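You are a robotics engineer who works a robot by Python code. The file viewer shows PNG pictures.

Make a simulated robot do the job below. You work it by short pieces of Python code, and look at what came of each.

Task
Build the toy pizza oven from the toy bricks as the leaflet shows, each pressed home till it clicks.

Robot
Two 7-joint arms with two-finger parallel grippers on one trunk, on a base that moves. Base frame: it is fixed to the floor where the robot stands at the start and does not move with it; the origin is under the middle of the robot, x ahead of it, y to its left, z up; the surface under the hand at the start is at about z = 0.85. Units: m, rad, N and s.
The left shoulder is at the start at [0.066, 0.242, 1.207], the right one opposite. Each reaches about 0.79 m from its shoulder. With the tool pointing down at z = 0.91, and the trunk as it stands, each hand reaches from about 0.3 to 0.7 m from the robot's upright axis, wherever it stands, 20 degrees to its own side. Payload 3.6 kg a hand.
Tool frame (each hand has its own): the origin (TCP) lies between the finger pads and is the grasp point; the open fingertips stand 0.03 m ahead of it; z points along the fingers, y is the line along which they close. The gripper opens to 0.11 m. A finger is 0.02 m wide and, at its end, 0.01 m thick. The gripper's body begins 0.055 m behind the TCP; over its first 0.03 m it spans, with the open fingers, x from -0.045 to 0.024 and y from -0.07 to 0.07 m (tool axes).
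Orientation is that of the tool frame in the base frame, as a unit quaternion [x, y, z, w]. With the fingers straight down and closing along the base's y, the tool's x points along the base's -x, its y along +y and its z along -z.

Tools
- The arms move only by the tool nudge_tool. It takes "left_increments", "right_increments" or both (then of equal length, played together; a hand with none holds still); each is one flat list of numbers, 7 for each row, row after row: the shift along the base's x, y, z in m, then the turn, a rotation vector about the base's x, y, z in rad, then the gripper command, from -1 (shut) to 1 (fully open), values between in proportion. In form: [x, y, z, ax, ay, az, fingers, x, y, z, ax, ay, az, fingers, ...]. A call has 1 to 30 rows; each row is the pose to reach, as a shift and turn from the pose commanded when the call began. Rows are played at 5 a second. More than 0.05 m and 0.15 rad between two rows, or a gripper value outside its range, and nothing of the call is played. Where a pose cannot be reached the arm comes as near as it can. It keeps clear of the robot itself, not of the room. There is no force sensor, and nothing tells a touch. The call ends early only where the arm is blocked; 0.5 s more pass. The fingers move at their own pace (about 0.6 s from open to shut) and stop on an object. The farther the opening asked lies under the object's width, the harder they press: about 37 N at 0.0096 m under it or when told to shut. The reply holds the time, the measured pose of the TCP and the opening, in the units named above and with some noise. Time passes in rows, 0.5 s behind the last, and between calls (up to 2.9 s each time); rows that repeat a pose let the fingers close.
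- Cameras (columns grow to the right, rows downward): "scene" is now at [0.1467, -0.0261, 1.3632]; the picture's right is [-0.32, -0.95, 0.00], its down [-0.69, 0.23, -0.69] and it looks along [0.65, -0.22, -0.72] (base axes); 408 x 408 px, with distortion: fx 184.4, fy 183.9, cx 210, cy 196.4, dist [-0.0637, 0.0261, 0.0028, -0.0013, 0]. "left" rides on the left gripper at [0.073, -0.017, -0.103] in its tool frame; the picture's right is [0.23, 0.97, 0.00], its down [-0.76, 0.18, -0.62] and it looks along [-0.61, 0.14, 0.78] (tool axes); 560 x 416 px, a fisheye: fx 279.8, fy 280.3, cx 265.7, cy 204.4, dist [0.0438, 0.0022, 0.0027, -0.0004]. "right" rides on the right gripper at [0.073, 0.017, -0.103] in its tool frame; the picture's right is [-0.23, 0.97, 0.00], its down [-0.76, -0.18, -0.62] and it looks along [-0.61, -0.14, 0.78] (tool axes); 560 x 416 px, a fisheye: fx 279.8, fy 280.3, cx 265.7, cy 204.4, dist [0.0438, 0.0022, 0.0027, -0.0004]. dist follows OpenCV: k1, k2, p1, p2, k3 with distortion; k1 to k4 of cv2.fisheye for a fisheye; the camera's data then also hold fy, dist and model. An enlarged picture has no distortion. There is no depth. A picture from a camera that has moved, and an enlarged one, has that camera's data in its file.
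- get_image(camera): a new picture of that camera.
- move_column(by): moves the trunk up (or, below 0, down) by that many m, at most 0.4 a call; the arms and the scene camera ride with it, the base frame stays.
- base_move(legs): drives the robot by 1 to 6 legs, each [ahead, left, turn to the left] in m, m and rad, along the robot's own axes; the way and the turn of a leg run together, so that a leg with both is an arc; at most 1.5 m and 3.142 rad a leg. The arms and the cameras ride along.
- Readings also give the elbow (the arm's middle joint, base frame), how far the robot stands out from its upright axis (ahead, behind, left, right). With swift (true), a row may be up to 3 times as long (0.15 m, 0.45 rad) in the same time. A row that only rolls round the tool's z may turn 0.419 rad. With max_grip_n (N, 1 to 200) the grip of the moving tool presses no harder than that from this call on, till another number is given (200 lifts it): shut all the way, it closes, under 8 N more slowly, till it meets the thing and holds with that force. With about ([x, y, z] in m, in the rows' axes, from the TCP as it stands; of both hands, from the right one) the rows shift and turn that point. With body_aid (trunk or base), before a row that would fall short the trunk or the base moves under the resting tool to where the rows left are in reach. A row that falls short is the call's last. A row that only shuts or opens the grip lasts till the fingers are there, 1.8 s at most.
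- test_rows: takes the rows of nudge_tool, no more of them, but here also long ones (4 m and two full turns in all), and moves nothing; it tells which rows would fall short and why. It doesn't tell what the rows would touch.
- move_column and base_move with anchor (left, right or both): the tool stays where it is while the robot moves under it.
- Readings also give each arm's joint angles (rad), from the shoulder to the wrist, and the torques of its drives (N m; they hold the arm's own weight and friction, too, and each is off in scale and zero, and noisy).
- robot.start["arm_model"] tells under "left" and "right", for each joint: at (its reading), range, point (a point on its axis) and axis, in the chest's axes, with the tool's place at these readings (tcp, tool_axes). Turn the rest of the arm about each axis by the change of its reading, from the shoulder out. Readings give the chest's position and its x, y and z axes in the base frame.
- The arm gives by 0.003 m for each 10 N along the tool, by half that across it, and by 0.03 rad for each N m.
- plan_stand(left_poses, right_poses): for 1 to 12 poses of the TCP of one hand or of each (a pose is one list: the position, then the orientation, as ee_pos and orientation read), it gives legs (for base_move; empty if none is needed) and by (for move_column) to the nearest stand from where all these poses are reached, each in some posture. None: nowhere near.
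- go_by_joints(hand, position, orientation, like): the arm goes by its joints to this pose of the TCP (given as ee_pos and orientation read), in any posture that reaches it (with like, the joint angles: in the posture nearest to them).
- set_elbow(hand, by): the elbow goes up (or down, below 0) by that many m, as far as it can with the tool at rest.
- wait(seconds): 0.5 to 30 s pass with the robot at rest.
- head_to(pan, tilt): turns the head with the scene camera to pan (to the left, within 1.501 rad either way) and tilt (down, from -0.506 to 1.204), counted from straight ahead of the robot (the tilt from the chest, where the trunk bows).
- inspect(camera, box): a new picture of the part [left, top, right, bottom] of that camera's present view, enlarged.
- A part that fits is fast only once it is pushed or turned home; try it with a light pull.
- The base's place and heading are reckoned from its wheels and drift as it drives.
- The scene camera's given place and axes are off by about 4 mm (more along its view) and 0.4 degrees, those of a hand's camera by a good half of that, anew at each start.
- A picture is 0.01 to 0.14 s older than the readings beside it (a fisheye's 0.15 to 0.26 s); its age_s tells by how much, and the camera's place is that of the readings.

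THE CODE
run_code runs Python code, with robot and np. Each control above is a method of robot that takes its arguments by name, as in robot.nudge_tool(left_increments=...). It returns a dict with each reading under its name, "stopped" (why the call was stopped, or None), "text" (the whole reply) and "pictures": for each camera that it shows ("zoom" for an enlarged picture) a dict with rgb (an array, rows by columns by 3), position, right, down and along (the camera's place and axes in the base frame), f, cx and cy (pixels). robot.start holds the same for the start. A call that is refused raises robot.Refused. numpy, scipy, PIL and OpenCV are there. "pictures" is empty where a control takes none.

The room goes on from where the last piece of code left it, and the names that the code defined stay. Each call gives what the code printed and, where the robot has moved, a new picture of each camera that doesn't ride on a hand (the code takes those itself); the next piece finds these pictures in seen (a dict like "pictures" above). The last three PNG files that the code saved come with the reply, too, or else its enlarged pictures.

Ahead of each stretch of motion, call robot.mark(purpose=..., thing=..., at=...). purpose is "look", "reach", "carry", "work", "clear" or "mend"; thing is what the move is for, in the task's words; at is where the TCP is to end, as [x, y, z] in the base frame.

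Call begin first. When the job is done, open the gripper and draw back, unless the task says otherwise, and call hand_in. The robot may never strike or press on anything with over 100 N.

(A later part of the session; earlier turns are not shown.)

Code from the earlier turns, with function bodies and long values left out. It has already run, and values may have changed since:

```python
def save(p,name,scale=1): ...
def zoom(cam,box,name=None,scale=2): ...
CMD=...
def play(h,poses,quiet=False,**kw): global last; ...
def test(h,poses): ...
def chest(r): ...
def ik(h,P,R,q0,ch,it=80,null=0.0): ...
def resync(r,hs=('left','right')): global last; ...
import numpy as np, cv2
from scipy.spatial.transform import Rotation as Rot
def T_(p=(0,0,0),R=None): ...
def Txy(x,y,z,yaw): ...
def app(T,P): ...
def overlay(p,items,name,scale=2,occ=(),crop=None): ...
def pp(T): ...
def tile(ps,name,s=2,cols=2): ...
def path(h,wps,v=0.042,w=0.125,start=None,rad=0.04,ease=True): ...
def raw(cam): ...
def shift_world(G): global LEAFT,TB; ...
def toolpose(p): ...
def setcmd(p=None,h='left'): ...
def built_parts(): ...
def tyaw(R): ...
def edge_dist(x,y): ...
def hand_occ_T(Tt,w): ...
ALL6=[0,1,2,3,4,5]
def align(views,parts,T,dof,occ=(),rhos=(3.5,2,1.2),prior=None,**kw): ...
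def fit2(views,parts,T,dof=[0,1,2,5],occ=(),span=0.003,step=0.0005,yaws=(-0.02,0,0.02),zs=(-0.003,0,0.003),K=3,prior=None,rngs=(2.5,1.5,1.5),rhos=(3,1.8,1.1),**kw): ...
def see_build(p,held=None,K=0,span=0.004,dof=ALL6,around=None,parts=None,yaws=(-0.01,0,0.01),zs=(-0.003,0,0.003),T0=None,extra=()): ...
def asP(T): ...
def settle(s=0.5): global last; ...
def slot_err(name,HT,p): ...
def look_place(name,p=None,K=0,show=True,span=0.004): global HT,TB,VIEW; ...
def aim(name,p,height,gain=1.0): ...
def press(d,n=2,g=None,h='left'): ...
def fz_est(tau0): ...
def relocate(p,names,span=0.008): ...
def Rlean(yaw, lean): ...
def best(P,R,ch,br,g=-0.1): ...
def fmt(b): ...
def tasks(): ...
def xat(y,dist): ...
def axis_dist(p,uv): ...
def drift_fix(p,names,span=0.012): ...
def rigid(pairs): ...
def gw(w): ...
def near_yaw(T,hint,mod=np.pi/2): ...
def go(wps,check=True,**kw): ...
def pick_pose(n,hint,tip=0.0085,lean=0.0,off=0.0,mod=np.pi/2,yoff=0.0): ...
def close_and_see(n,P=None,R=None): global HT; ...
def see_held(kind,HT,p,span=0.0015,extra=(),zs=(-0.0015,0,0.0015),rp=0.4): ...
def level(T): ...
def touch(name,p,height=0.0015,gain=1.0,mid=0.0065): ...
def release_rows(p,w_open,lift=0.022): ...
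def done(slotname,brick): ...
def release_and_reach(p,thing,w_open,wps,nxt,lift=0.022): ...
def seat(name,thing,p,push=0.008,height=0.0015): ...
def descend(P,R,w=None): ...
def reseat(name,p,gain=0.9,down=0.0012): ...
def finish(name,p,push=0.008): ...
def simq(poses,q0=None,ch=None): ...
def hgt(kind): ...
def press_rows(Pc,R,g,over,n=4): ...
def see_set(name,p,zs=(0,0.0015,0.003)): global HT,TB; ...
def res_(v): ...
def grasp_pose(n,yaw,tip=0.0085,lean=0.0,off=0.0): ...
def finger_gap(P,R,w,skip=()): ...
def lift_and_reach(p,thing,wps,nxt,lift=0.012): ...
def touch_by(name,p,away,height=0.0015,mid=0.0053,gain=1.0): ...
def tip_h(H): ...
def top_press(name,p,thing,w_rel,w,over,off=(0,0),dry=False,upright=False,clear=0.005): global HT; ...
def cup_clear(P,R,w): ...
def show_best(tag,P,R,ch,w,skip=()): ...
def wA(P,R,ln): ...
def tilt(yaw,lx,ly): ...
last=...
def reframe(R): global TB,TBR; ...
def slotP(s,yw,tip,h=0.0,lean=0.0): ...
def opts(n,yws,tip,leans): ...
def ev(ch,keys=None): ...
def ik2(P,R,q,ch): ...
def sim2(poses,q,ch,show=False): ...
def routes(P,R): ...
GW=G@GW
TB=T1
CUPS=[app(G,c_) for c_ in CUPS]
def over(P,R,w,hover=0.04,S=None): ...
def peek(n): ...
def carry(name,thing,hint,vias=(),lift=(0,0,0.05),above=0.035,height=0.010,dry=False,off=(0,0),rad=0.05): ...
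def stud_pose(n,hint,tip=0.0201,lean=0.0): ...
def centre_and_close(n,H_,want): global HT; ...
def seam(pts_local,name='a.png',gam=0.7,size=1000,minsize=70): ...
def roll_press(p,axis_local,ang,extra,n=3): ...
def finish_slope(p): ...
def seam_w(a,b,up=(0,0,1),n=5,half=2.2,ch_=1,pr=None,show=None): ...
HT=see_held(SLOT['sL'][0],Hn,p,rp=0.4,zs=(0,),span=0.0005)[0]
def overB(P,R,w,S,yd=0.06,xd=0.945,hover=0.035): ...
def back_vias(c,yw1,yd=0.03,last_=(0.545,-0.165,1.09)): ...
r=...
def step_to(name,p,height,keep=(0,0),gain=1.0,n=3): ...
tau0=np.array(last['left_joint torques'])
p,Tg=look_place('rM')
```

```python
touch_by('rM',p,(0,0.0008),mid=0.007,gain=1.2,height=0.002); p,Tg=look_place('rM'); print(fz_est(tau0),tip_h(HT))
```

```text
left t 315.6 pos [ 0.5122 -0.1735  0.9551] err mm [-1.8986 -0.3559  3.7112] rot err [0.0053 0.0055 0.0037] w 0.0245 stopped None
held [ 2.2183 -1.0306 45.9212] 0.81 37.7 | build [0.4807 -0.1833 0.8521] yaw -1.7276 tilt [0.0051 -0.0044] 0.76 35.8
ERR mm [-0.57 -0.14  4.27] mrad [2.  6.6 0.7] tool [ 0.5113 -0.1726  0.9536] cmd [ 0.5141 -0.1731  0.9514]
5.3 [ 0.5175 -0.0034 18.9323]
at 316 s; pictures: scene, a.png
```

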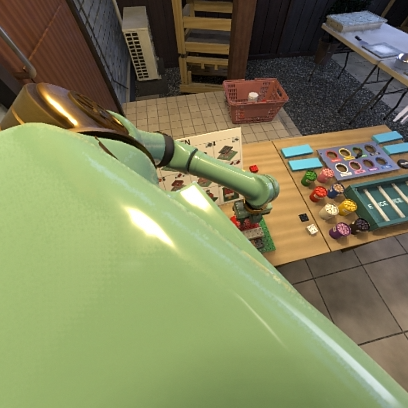

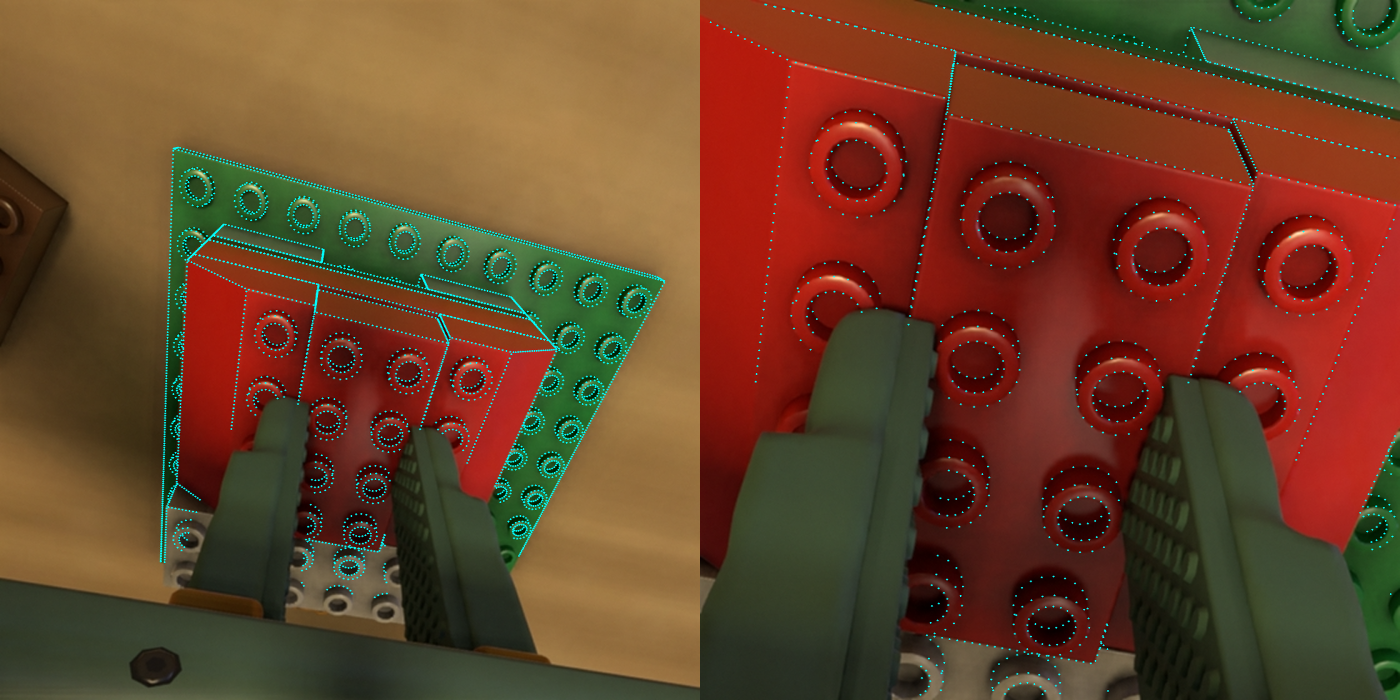

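```python
reseat('rM',p,gain=1.0); p,Tg=look_place('rM'); print(fz_est(tau0),tip_h(HT))
```

```text
left t 317.3 pos [ 0.5119 -0.1711  0.9531] err mm [-2.2476  2.6339  1.7112] rot err [0.0053 0.0055 0.0037] w 0.0245 stopped None
held [ 2.1328 -0.9775 46.0375] 0.81 36.8 | build [0.4807 -0.1830 0.8512] yaw -1.7285 tilt [0.0044 -0.0025] 0.75 36.1
ERR mm [ 0.15 -0.26  4.21] mrad [0.6 7.  1.2] tool [ 0.5114 -0.173   0.9528] cmd [ 0.5141 -0.1737  0.9514]
4.2 [ 0.5781  0.0349 19.0498]
at 318 s; pictures: scene, a.png
```

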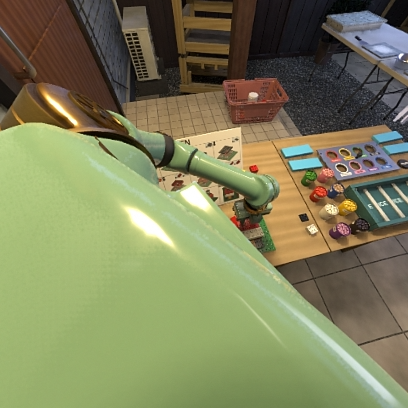

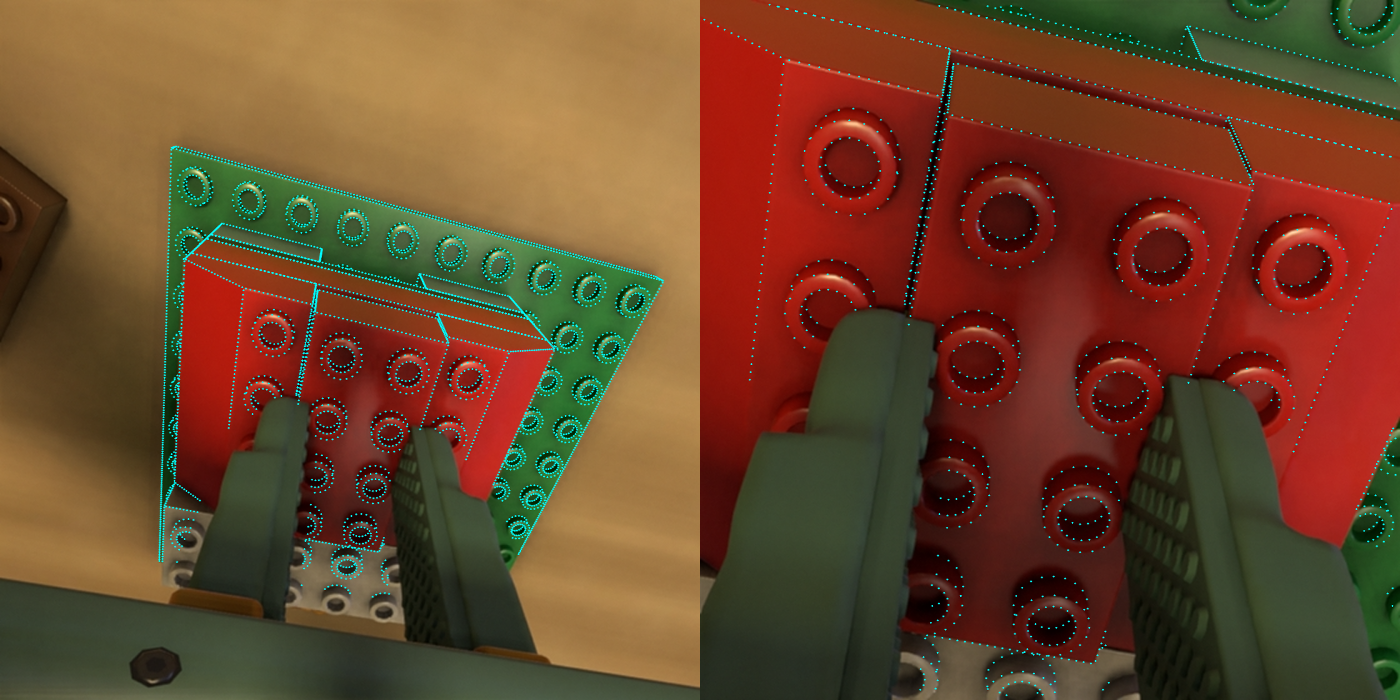

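```python
p=top_press('rM',p,'red 2x4 brick',0.032,0.010,0.0145,off=(0,0.0055)); print('F',fz_est(tau0),tip_h(HT))
print('rM',seam_w((-30,63.75,51.2),(-2,63.75,51.2))); print('sL',seam_w((-62,63.75,51.2),(-34,63.75,51.2))); print('sR',seam_w((2,63.75,51.2),(30,63.75,51.2)))
zz=seam([[-50,64,51.2],[18,64,51.2],[-16,64,70]],'b.png')
```

```text
14 rows; least clearance (np.float64(0.072), 'up', array([ 0.518, -0.174,  0.962])) joint margin 0.61 ik err 0.0000 end q [ 0.54  0.66 -1.18  1.85  1.25 -1.77 -0.39] elbow [0.702 0.042 1.185]
left t 321.6 pos [ 0.518  -0.1734  0.9548] err mm [ 0.4088  0.3412 12.3788] rot err [0.0071 0.0034 0.0017] w 0.0109 stopped None
held [-2.476  -1.3764 49.7474] 0.74 38.8 | build [0.4810 -0.1831 0.8533] yaw -1.7258 tilt [0.0043 -0.0038] 0.74 35.8
ERR mm [0.06 0.06 0.25] mrad [-3.  -0.2  3.8] tool [ 0.5161 -0.174   0.9547] cmd [ 0.5176 -0.1737  0.9424]
F 24.5 [ 4.9961 -0.5041 22.8607]
rM [(0.42, -0.2), (0.44, -0.2), (0.4, -0.2), (0.37, -0.2), (0.34, -0.2)]
sL [(0.27, -0.2), (0.27, -0.2), (0.3, -0.2), (0.32, -0.1), (0.33, -0.1)]
sR [(0.27, -0.2), (0.26, -0.2), (0.28, -0.2), (0.28, -0.2), (0.29, -0.2)]
at 322 s; pictures: scene, a.png, b.png
```

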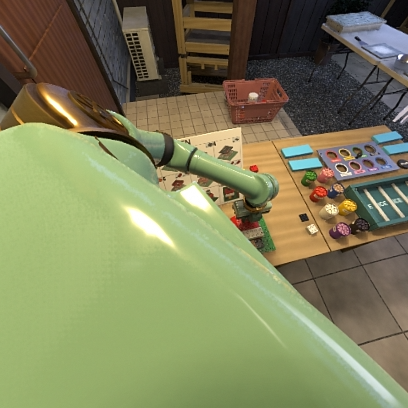

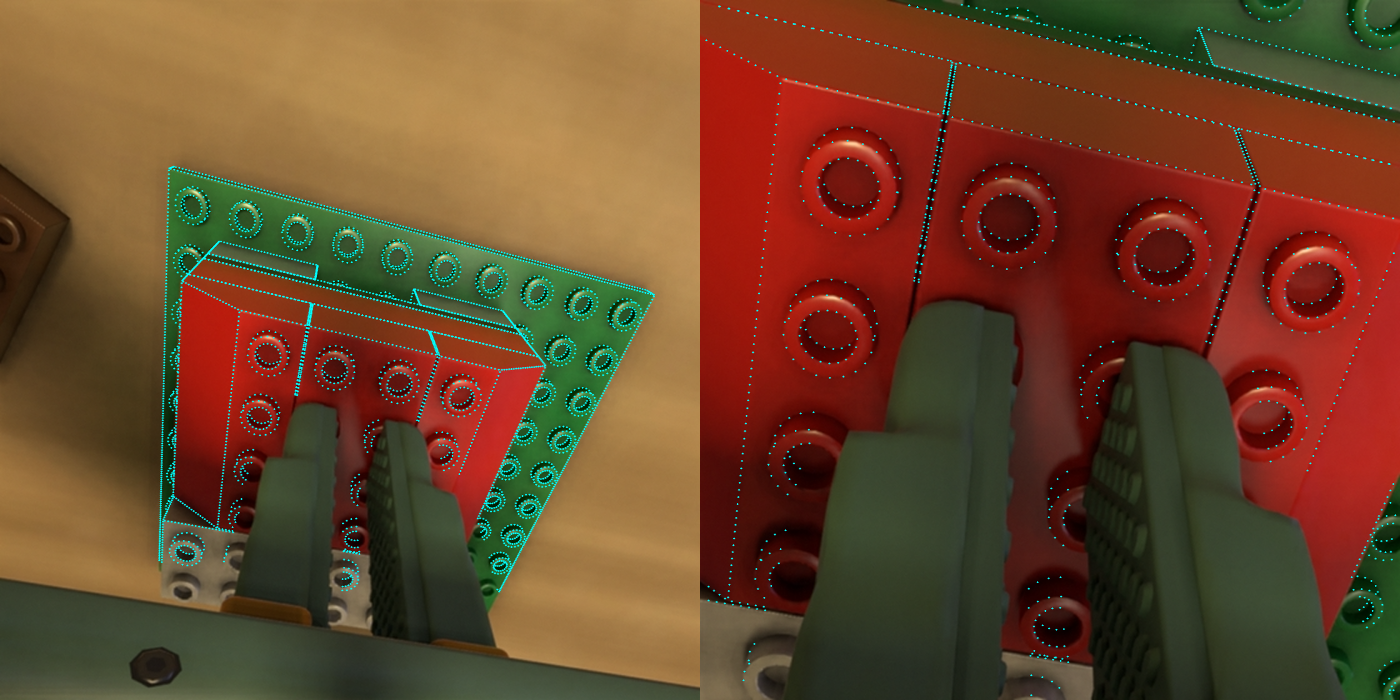

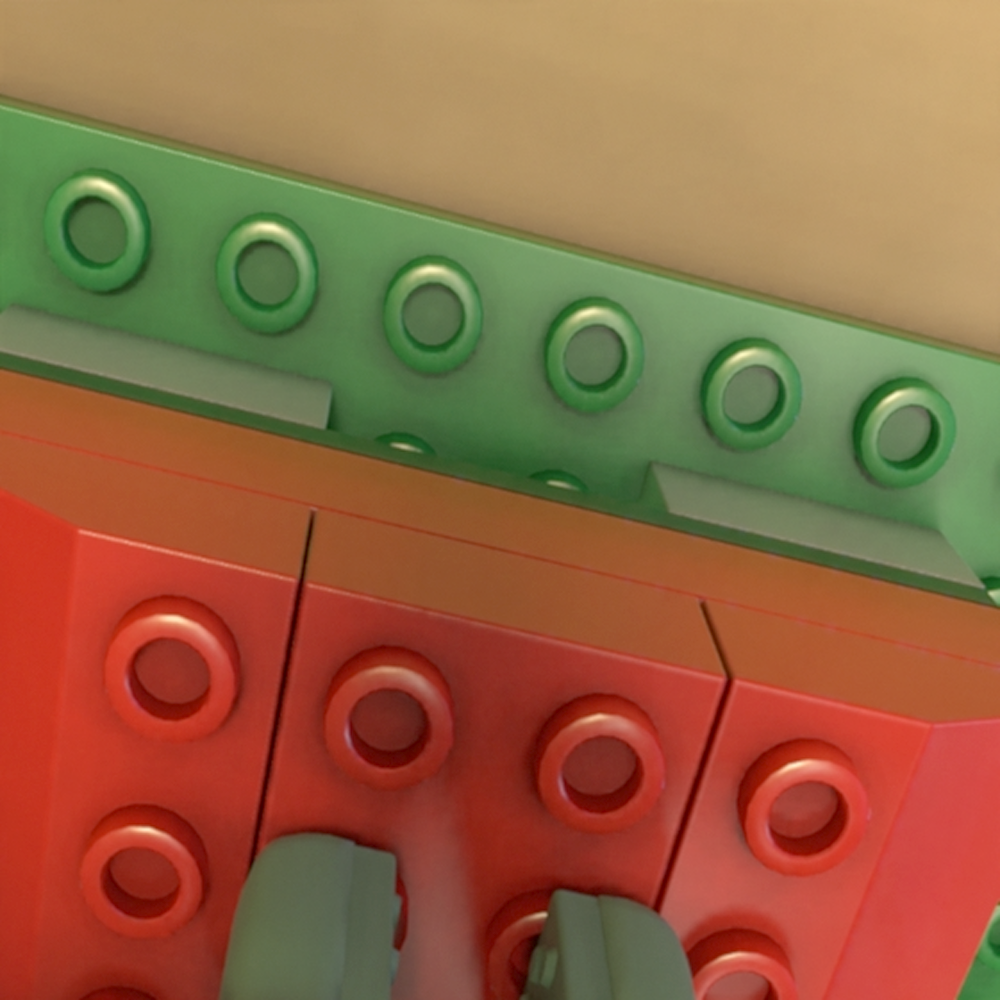

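```python
done('rM','redB')
P,R=pick_pose('g5',2.9,tip=0.0075); print(P,tyaw(R))
c=CMD['left']; st=dict(p=np.r_[c['p'][:2],toolpose(p)[2,3]+0.012],R=c['R'],g=c['g'])
w_=[([0.55,-0.17,1.08],None,gw(0.048),0.08),([0.67,-0.16,1.205],None,None,0.08),([0.925,-0.08,1.205],R,None,0.08),([0.95,-0.045,1.03],R,None,0.05),(P+[0,0,0.042],R,None)]
ps=path('left',w_+[(P,None,None)],start=st); s_=sim2(ps,last['left_joint angles'],chest(last)); print(s_)
if s_[0][0]>0.035 and s_[1]>0.1:
    r=lift_and_reach(p,'red 2x4 brick (roof)',w_,'grey 2x2 brick')
    p=settle(); setcmd(p); o=relocate(p,['g5']); tile([p['rgb'][:, 72:488]]+o,'a.png',600)
    print(last['left_joint angles'],last['left_elbow'])
```

```text
[ 0.9421 -0.0286  0.8864] 2.9088792894631537
((0.031, 'fore', array([ 0.94, -0.03,  0.89])), 0.31, 0.0001, 0.19, array([ 0.45,  1.06, -0.99,  0.78,  1.85, -1.05, -2.24]), 0.19)
at 322 s; pictures: none, as the robot has not moved
```

```python
r=lift_and_reach(p,'red 2x4 brick (roof)',w_,'grey 2x2 brick')
p=settle(); setcmd(p); o=relocate(p,['g5']); tile([p['rgb'][:, 72:488]]+o,'a.png',600)
print(last['left_joint angles'],last['left_elbow'])
P,R=pick_pose('g5',2.9,tip=0.0075); print(sim2(path('left',[(P+[0,0,0.022],R,None,0.008),(P,None,None)],v=0.025),last['left_joint angles'],chest(last)))
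```

```text
23 rows; least clearance (np.float64(0.056), 'hand', array([ 0.811, -0.116,  1.205])) joint margin 0.31 ik err 0.0001 end q [ 0.44  1.2  -1.01  1.    1.86 -1.08 -2.11] elbow [0.789 0.146 1.292]
left t 327.7 pos [ 0.9408 -0.028   0.9304] err mm [-1.3153  0.6214  2.002 ] rot err [-0.0013  0.0062  0.0021] w 0.0477 stopped None
g5 [0.9430 -0.0280 0.8534] yaw -0.2344 tilt [0.0000 0.0000] moved mm [-2.2  0.6  1.5] 0.58 41.0
[0.438, 1.237, -1.038, 1.049, 1.873, -1.061, -2.089] [0.7929, 0.1468, 1.298]
((0.035, 'fore', array([ 0.94, -0.03,  0.89])), 0.79, 0.0, 0.1, array([ 0.44,  1.1 , -1.03,  0.85,  1.86, -1.02, -2.21]), 0.14)
at 328 s; pictures: scene, a.png
```

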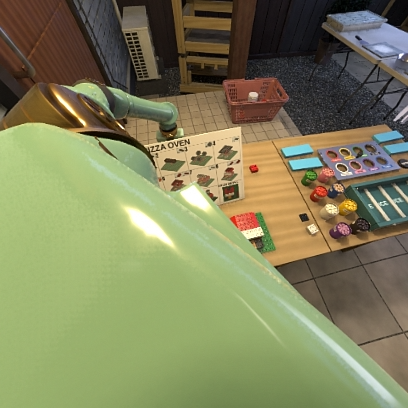

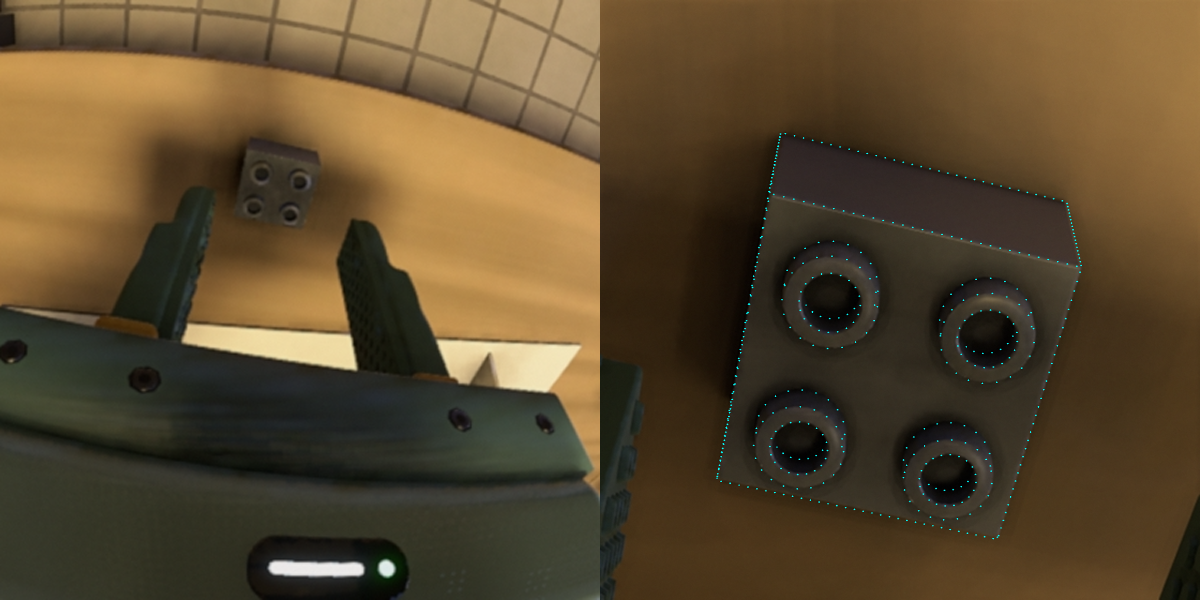

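```python
z1=zoom('scene',[195,160,250,215]); z2=zoom('scene',[222,200,282,260]); tile([z1,z2],'a.png',900)
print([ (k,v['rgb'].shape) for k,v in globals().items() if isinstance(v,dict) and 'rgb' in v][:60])
import os; print([f for f in os.listdir('.') if f.endswith('.png')][:50])
```

```text
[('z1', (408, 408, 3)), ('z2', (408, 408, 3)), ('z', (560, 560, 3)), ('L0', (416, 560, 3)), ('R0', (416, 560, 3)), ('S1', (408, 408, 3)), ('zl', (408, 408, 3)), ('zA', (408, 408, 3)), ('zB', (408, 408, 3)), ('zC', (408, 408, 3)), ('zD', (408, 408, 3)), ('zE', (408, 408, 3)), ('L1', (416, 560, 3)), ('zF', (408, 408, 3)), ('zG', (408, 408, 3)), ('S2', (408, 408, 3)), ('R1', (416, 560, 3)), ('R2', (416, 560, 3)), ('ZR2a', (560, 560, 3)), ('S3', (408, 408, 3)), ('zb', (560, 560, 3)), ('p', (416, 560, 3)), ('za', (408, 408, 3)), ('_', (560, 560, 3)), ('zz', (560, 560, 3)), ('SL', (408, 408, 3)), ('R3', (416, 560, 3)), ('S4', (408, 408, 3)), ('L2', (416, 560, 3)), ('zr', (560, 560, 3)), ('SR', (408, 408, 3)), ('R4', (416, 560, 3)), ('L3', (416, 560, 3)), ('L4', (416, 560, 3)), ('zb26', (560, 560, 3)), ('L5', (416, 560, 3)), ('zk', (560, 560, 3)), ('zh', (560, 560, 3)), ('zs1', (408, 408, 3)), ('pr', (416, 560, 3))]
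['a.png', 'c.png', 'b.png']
at 328 s; pictures: a.png
```

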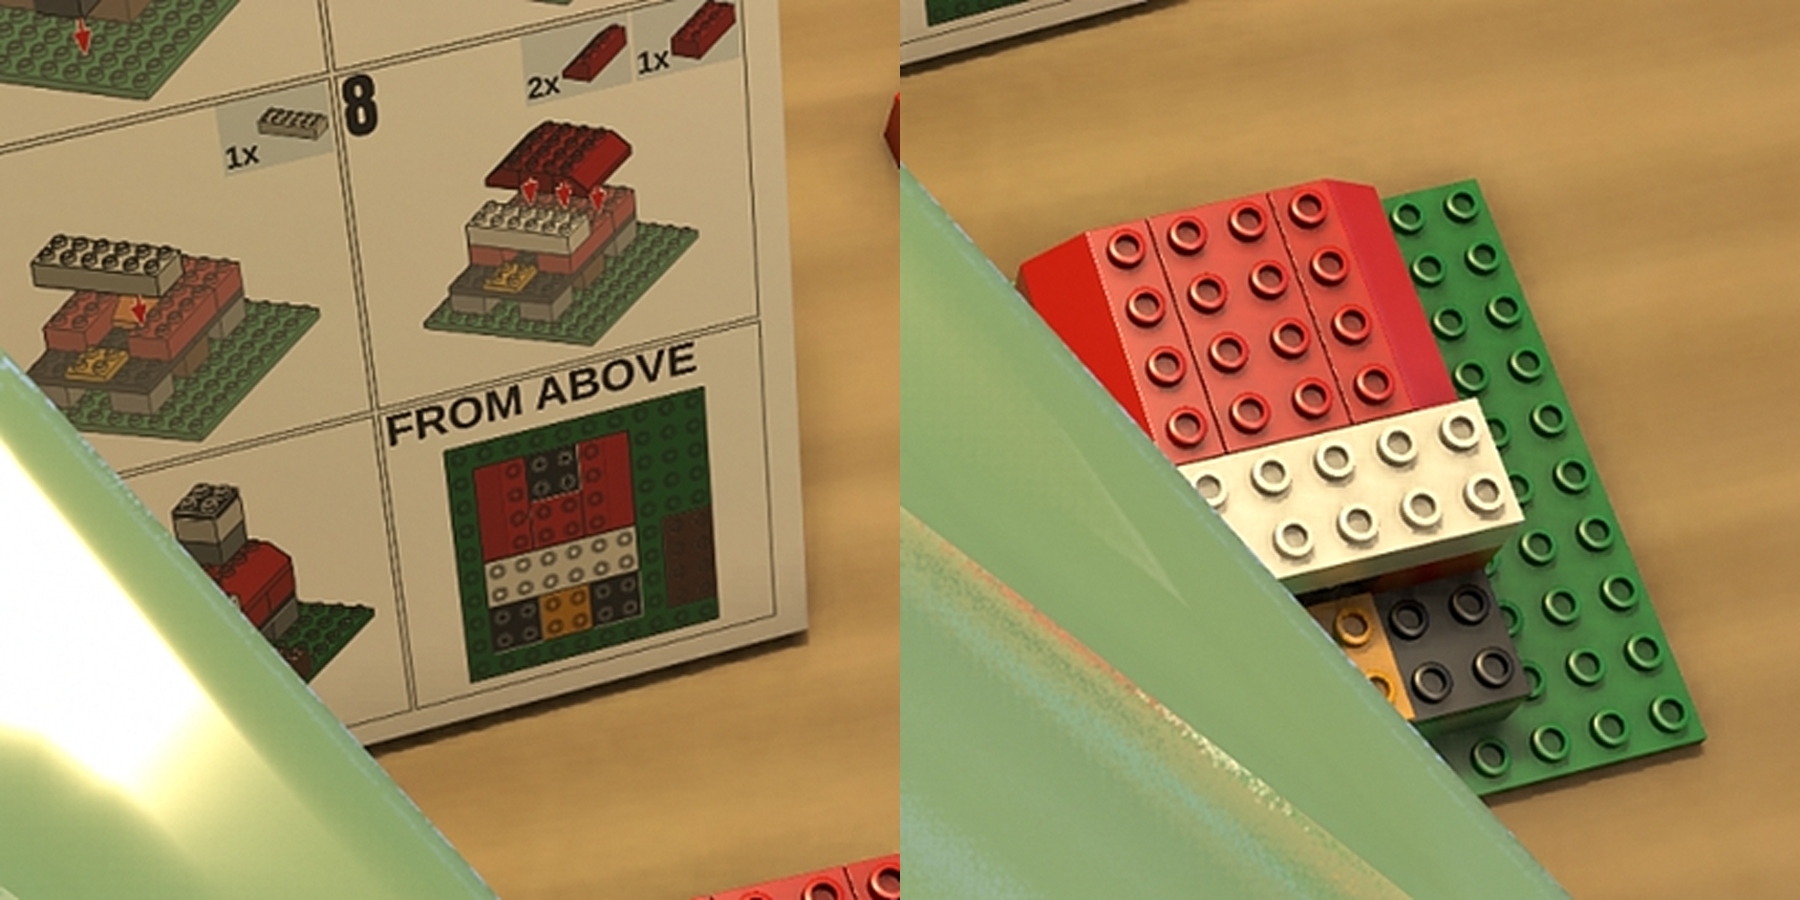

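```python
robot.mark(purpose='reach',thing='grey 2x2 brick',at=list(map(float,P)))
r=descend(P,R)
if r is not None and not r['stopped']:
    p=close_and_see('g5'); print(tip_h(HT))
    if 0.028<last['left_gripper_width']<0.033:
        r=carry('gC','grey 2x2 brick',2.98,vias=back_vias(CMD['left'],2.98,last_=(0.555,-0.17,1.09)),lift=(0.002,-0.003,0.04),above=0.03,height=0.010,rad=0.08)
        if r is not None and not r['stopped']: p,Tg=look_place('gC',K=2); print(last['left_joint angles'],last['left_elbow'],tip_h(HT))
```

```text
4 rows; least clearance (np.float64(0.035), 'fore', array([ 0.94 , -0.028,  0.888])) joint margin 0.79 ik err 0.0000 end q [ 0.44  1.1  -1.03  0.85  1.86 -1.02 -2.21] elbow [0.778 0.126 1.263]
left t 329.4 pos [ 0.9415 -0.0268  0.8899] err mm [1.6238 1.2412 1.9557] rot err [0.0005 0.004  0.0038] w 0.0477 stopped None
left t 330.3 pos [ 0.9408 -0.0269  0.889 ] err mm [0.9238 1.1412 1.0557] rot err [0.0027 0.0057 0.0038] w 0.0304 stopped None
held at [ 2.85 -0.85 35.25] {'n': 218, 'of': 263, 'inl': 0.55, 'med': 0.53, 'score': 32.7, 'd_mm': 0.19} z axis [-0.0023  0.0017 -1.    ] x axis [ 1.     -0.0012 -0.0023]
[ 0.1673 -0.0829  8.2463]
load to leaflet 0.060
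23 ((0.054, 'fore', array([ 0.94, -0.03,  0.91])), 0.29, 0.0001, 0.19, array([ 0.5 ,  0.68, -1.06,  1.92,  1.35, -1.89, -0.39]), 0.19)
left t 335.2 pos [ 0.5293 -0.1744  0.9684] err mm [ 1.2958  0.6842 -0.5802] rot err [ 0.0037  0.0033 -0.0039] w 0.0304 stopped None
held [ 2.5873 -0.786  35.4577] 0.77 44.7 | build [0.4812 -0.1833 0.8532] yaw -1.7251 tilt [0.0046 -0.0054] 0.75 35.2
ERR mm [-1.35  0.55  8.89] mrad [-8.6  0.8 -3.2] tool [ 0.5289 -0.1745  0.9683] cmd [ 0.528  -0.1751  0.969 ]
[0.534, 0.703, -1.101, 1.918, 1.358, -1.854, -0.387] [0.7132, 0.0481, 1.1901] [0.4116 0.0004 8.4579]
at 336 s; pictures: scene, b.png, a.png
```

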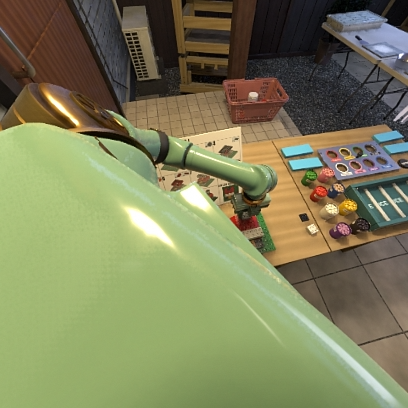

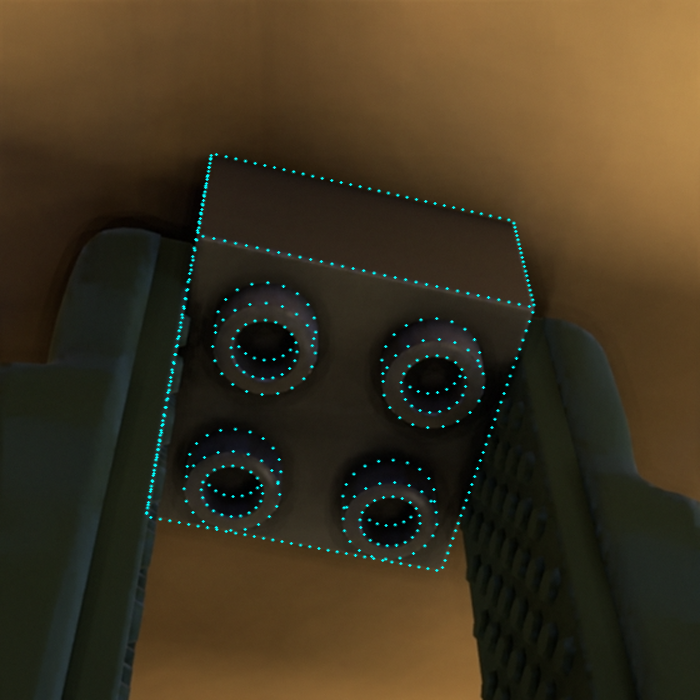

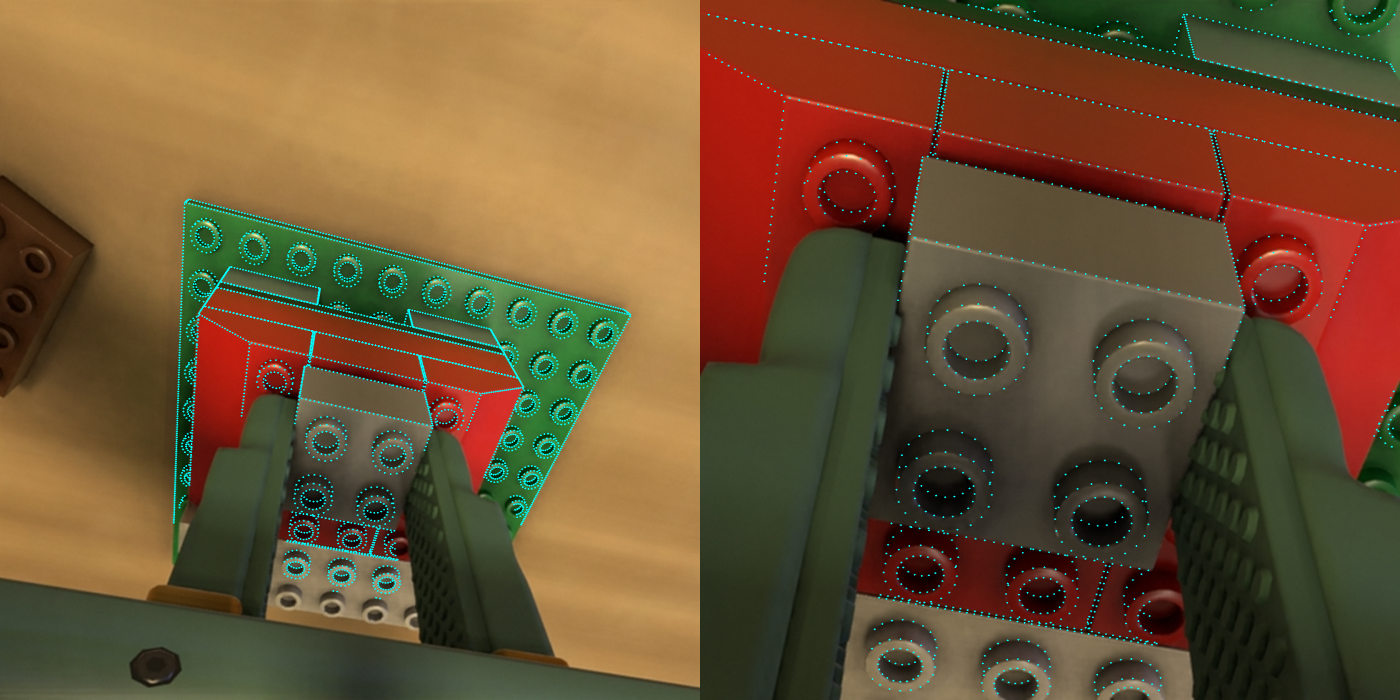

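```python
p,ok=seat('gC','grey 2x2 brick',p,push=0.0095); print(ok,tip_h(HT))
if ok:
    print('gC',seam_w((-30,63.75,70.4),(-2,63.75,70.4),ch_=0)); print('rM',seam_w((-30,63.75,51.2),(-2,63.75,51.2)))
    zz=seam([[-40,64,51.2],[8,64,51.2],[-16,64,90]],'b.png')
```

```text
left t 336.8 pos [ 0.5281 -0.1748  0.9623] err mm [1.0941 1.4189 0.7366] rot err [0.0033 0.0039 0.0009] w 0.0304 stopped None
held [ 2.5237 -0.7615 35.5969] 0.77 44.3 | build [0.4815 -0.1821 0.8532] yaw -1.7285 tilt [0.0056 -0.0065] 0.77 35.6
ERR mm [-0.15  0.33  3.56] mrad [-1.9 -2.   5.9] tool [ 0.5285 -0.1745  0.9631] cmd [ 0.527  -0.1762  0.9616]
left t 338.1 pos [ 0.5269 -0.1754  0.9591] err mm [-0.1059  0.8189  7.0366] rot err [0.0033 0.0039 0.0009] w 0.0304 stopped None
held [ 2.4979 -0.7682 35.6016] 0.78 44.7 | build [0.4800 -0.1830 0.8517] yaw -1.7267 tilt [0.0048 -0.0068] 0.78 36.8
ERR mm [-0.11  0.31  0.19] mrad [-3.4 -1.8  5.7] tool [ 0.5271 -0.1753  0.9583] cmd [ 0.527  -0.1762  0.9521]
drop 3.38 mm
True [0.4972 0.0262 8.6019]
gC [(0.03, 0.3), (0.09, 0.3), (0.09, 0.3), (0.07, 0.3), (0.05, 0.3)]
rM [(0.34, -0.5), (0.37, -0.5), (0.33, -0.5), (0.31, -0.5), (0.29, -0.5)]
at 339 s; pictures: scene, a.png, b.png
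```

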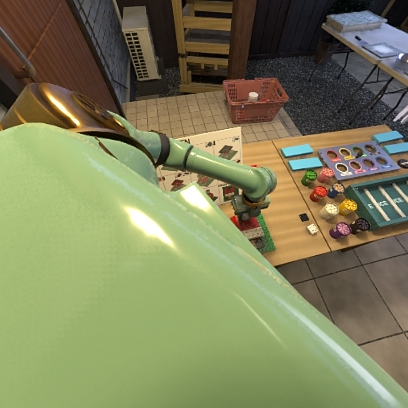

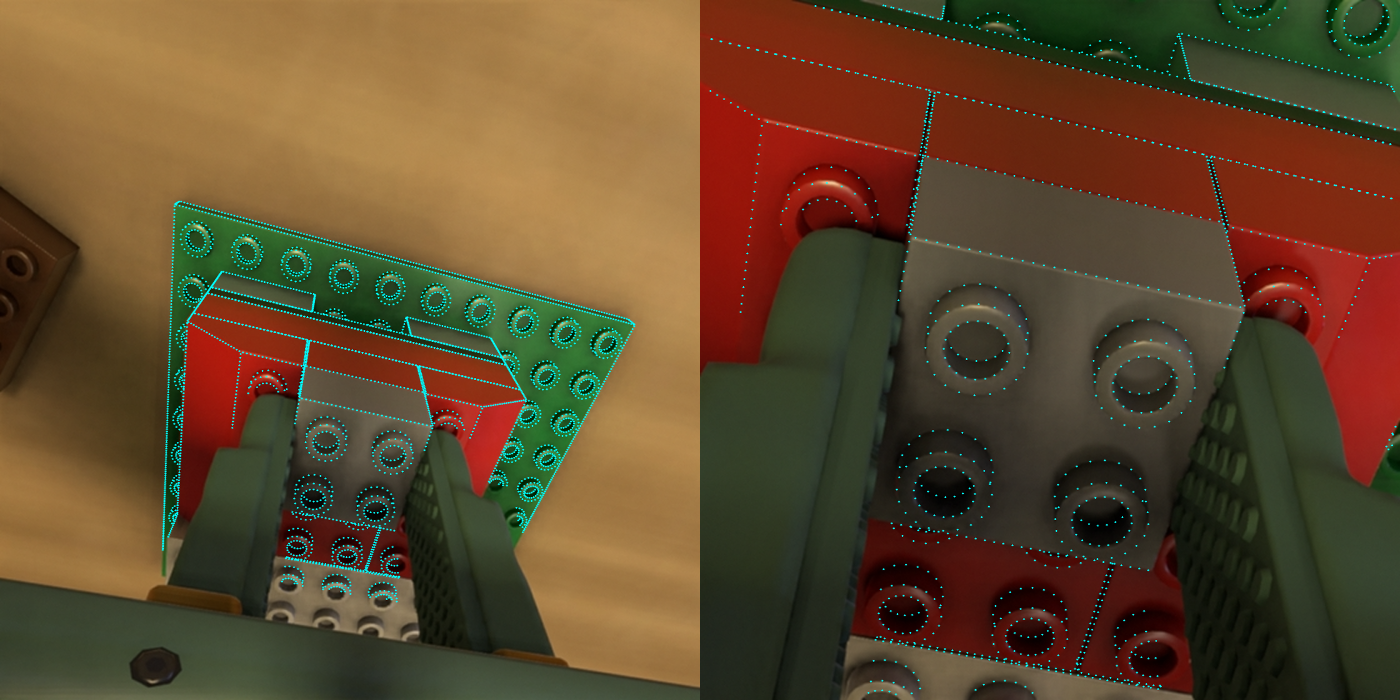

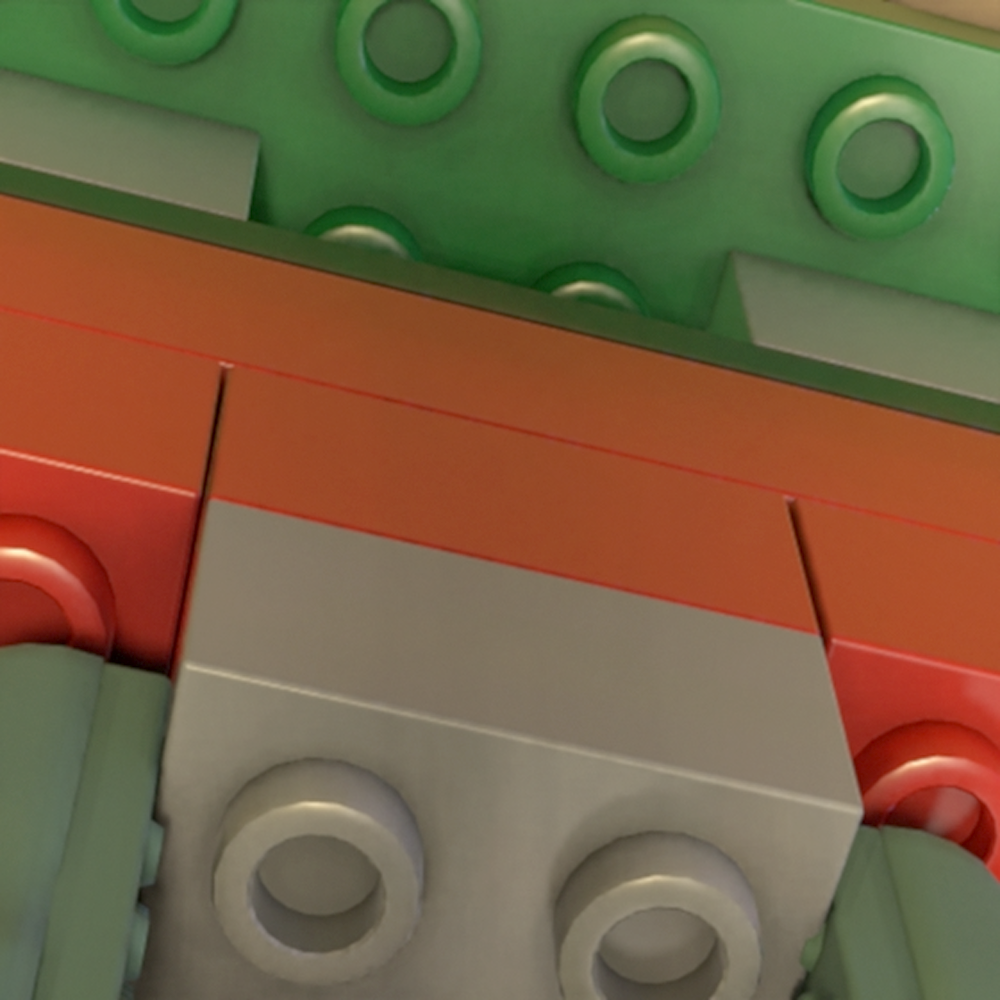

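```python
done('gC','g5')
bx,by,bth=last['robot x, y, heading']; print(bx,by,bth,edge_dist(bx,by))
cp,cR=chest(last); Tc=np.eye(4); Tc[:3,:3]=cR; Tc[:3,3]=cp
rel=release_rows(p,0.046,0.034)
def moved(x,y,th): return Txy(x,y,0,th)@np.linalg.inv(Txy(bx,by,0,bth))
q0=sim2(rel,last['left_joint angles'],(cp,cR))[4]
for y in (0.06,0.04,0.02):
    x=xat(y,0.128); M=moved(x,y,-1.587); T2=M@Tc; ch_=(T2[:3,3],T2[:3,:3]); Th=M@T_(rel[-1][0],rel[-1][1]); S=dict(p=Th[:3,3],R=Rot.from_matrix(Th[:3,:3]),g=rel[-1][2])
    W=[]
    for n,yw,tip,s in (('white22',3.16,0.007,'white22'),('blk22',2.95,0.001,'blk22'),('brown24',2.5,0.007,'brown24')):
        P,R=pick_pose(n,yw,tip=tip); Ps,Rs=slotP(s,2.98,tip); W+=[(P+[0,0,0.07],R,None,0.02),(P,R,None,0.001),(P+[0,0,0.1],R,None,0.02),(Ps+[0,0,0.04],Rs,None,0.01),(Ps,Rs,None,0.001),(Ps+[0,0,0.035],Rs,None,0.01)]
    ps=path('left',W,start=S); print(y,round(x,4),Th[:3,3].round(3),sim2(ps,q0,ch_))
    for n,yw,tip in (('white22',3.16,0.007),('blk22',2.95,0.001)): print('   ',n,ik('left',*pick_pose(n,yw,tip=tip),q0,ch_)[0].round(2))
```

```text
0.2575 0.0913 -1.296 0.13259206444907426
0.06 0.2565 [ 0.438 -0.274  0.993] ((0.056, 'up', array([ 0.49, -0.15,  0.96])), 0.06, 0.0001, 0.26, array([ 0.26,  0.6 , -0.9 ,  1.88,  1.16, -1.88, -0.2 ]), 0.04)
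    white22 [ 0.75  0.18 -1.01  0.85  1.17 -1.5  -0.53]
    blk22 [ 0.75  0.27 -0.99  0.82  1.2  -1.45 -0.87]
0.04 0.2529 [ 0.434 -0.294  0.993] ((0.058, 'up', array([ 0.47, -0.18,  0.95])), 0.04, 0.0001, 0.23, array([ 0.23,  0.65, -0.93,  1.94,  1.14, -1.86, -0.17]), 0.03)
    white22 [ 0.69  0.25 -1.02  1.    1.17 -1.55 -0.45]
    blk22 [ 0.69  0.34 -1.    0.98  1.2  -1.49 -0.79]
0.02 0.2493 [ 0.431 -0.314  0.993] ((0.057, 'up', array([ 0.47, -0.18,  0.95])), 0.02, 0.0001, 0.22, array([ 0.2 ,  0.68, -0.95,  2.  ,  1.11, -1.84, -0.14]), 0.01)
    white22 [ 0.65  0.3  -1.03  1.13  1.17 -1.58 -0.38]
    blk22 [ 0.64  0.4  -1.    1.11  1.2  -1.52 -0.72]
at 339 s; pictures: none, as the robot has not moved
```

```python
print(test('left',rel)); robot.mark(purpose='clear',thing='grey 2x2 brick (chimney)',at=list(map(float,rel[-1][0]))); play('left',rel)
p=raw('left'); TB0=see_build(p,K=2)[0]; print(pp(TB0))
P,R=pick_pose('white22',3.16,tip=0.007)
robot.mark(purpose='reach',thing='white 2x2 brick',at=list(map(float,P)))
tx,ty,tth=xat(0.05,0.13),0.05,-1.587; c_,s_=np.cos(tth),np.sin(tth); dx,dy=tx-bx,ty-by
r=robot.base_move(legs=[[0.0,0.0,float(tth-bth)],[float(dx*c_+dy*s_),float(-dx*s_+dy*c_),0.0]]); resync(r); print(r['robot x, y, heading'],r['t'],r['stopped'],r['left_ee_pos'])
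p=raw('left'); setcmd(p); save(p,'a.png',2)
```

```text
every row is in reach
left t 340.3 pos [ 0.5267 -0.1737  0.994 ] err mm [-0.3059  2.5189  1.4118] rot err [0.0033 0.0039 0.0009] w 0.0462 stopped None
[0.4798 -0.1825 0.8555] yaw -1.7264 tilt [0.0072 0.0003]
[0.254, 0.0457, -1.591] 342.7 None [0.4327, -0.2817, 0.9929]
at 343 s; pictures: scene, a.png
```

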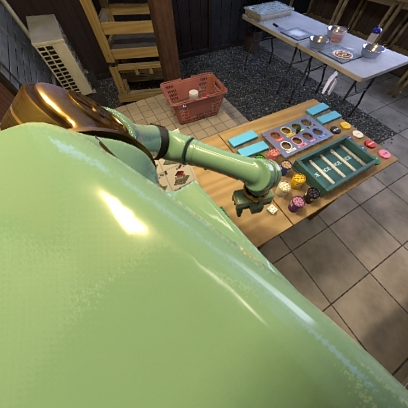

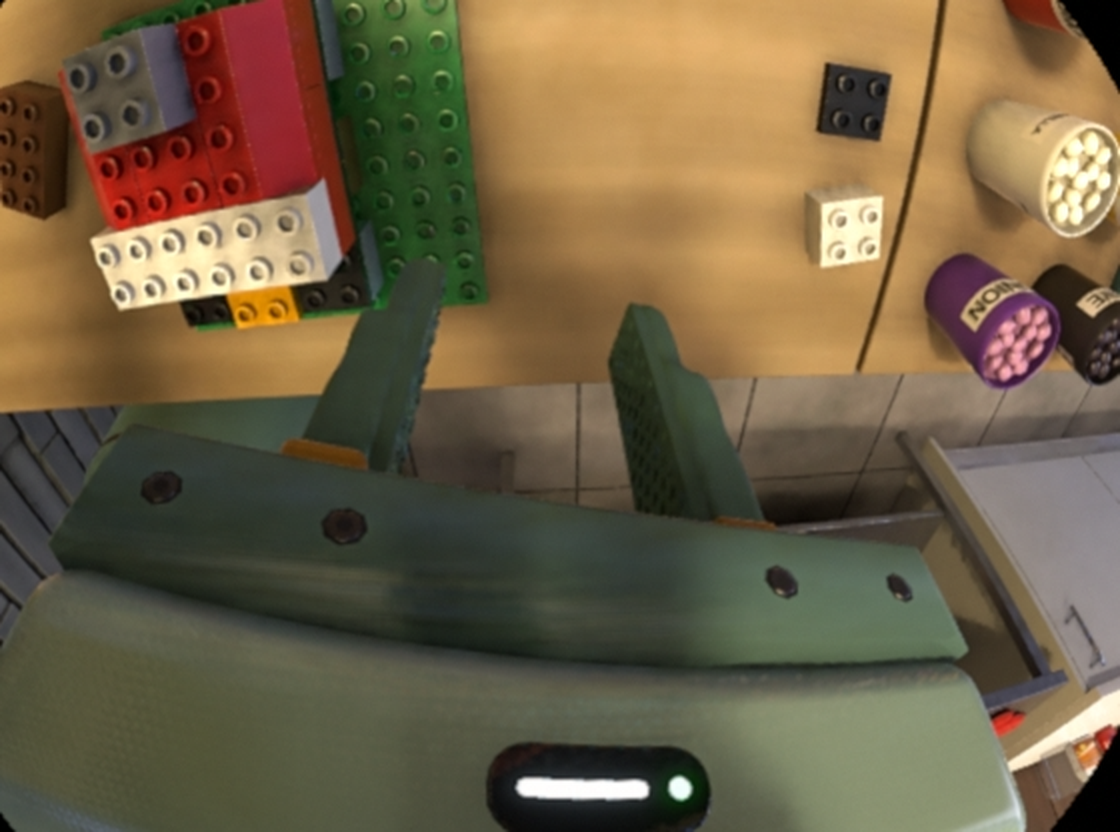

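```python
p=raw('left'); oc=hand_occ_T(toolpose(p),last['left_gripper_width'])
zq=zoom('left',[30,0,250,220]); T0=T_((0,0,-0.003))@TB0
T1,i=fit2([zq],built_parts(),T0,dof=ALL6,occ=oc,span=0.008,step=0.001,yaws=(-0.02,0,0.02),zs=(-0.003,0,0.003),K=3,nc=12); print(pp(T1),i)
G=level(T1)@np.linalg.inv(level(TB0)); G[2,3]=0; print(pp(G)); TB=TB0; shift_world(G); GW=G@GW; TB=T1; TBR=CMD['left']['R']; CUPS=[app(G,c_) for c_ in CUPS]
o=relocate(p,['white22','blk22'])
overlay(zq,[(k,T1@t) for k,t in built_parts()],'a.png',1.6,occ=oc)
zz=seam([[32,-64,6],[32,64,6],[32,-32,70],[32,64,70]],'b.png',size=1300)
```

```text
[0.4805 -0.1847 0.8524] yaw -1.7274 tilt [0.0072 -0.0026] {'n': 2752, 'of': 2868, 'inl': 0.78, 'med': 0.33, 'score': 34.0, 'd_mm': 0.07}
[0.0009 -0.0016 0.0000] yaw -0.0010 tilt [0.0000 0.0000]
white22 [0.4006 -0.4249 0.8511] yaw -1.5465 tilt [0.0000 0.0000] moved mm [-0.   1.8 -0.6] 0.78 47.1
blk22 [0.4568 -0.4335 0.8503] yaw -1.7582 tilt [-0.0000 -0.0000] moved mm [-0.2  1.5 -1.1] 0.81 44.9
at 343 s; pictures: a.png, b.png
```

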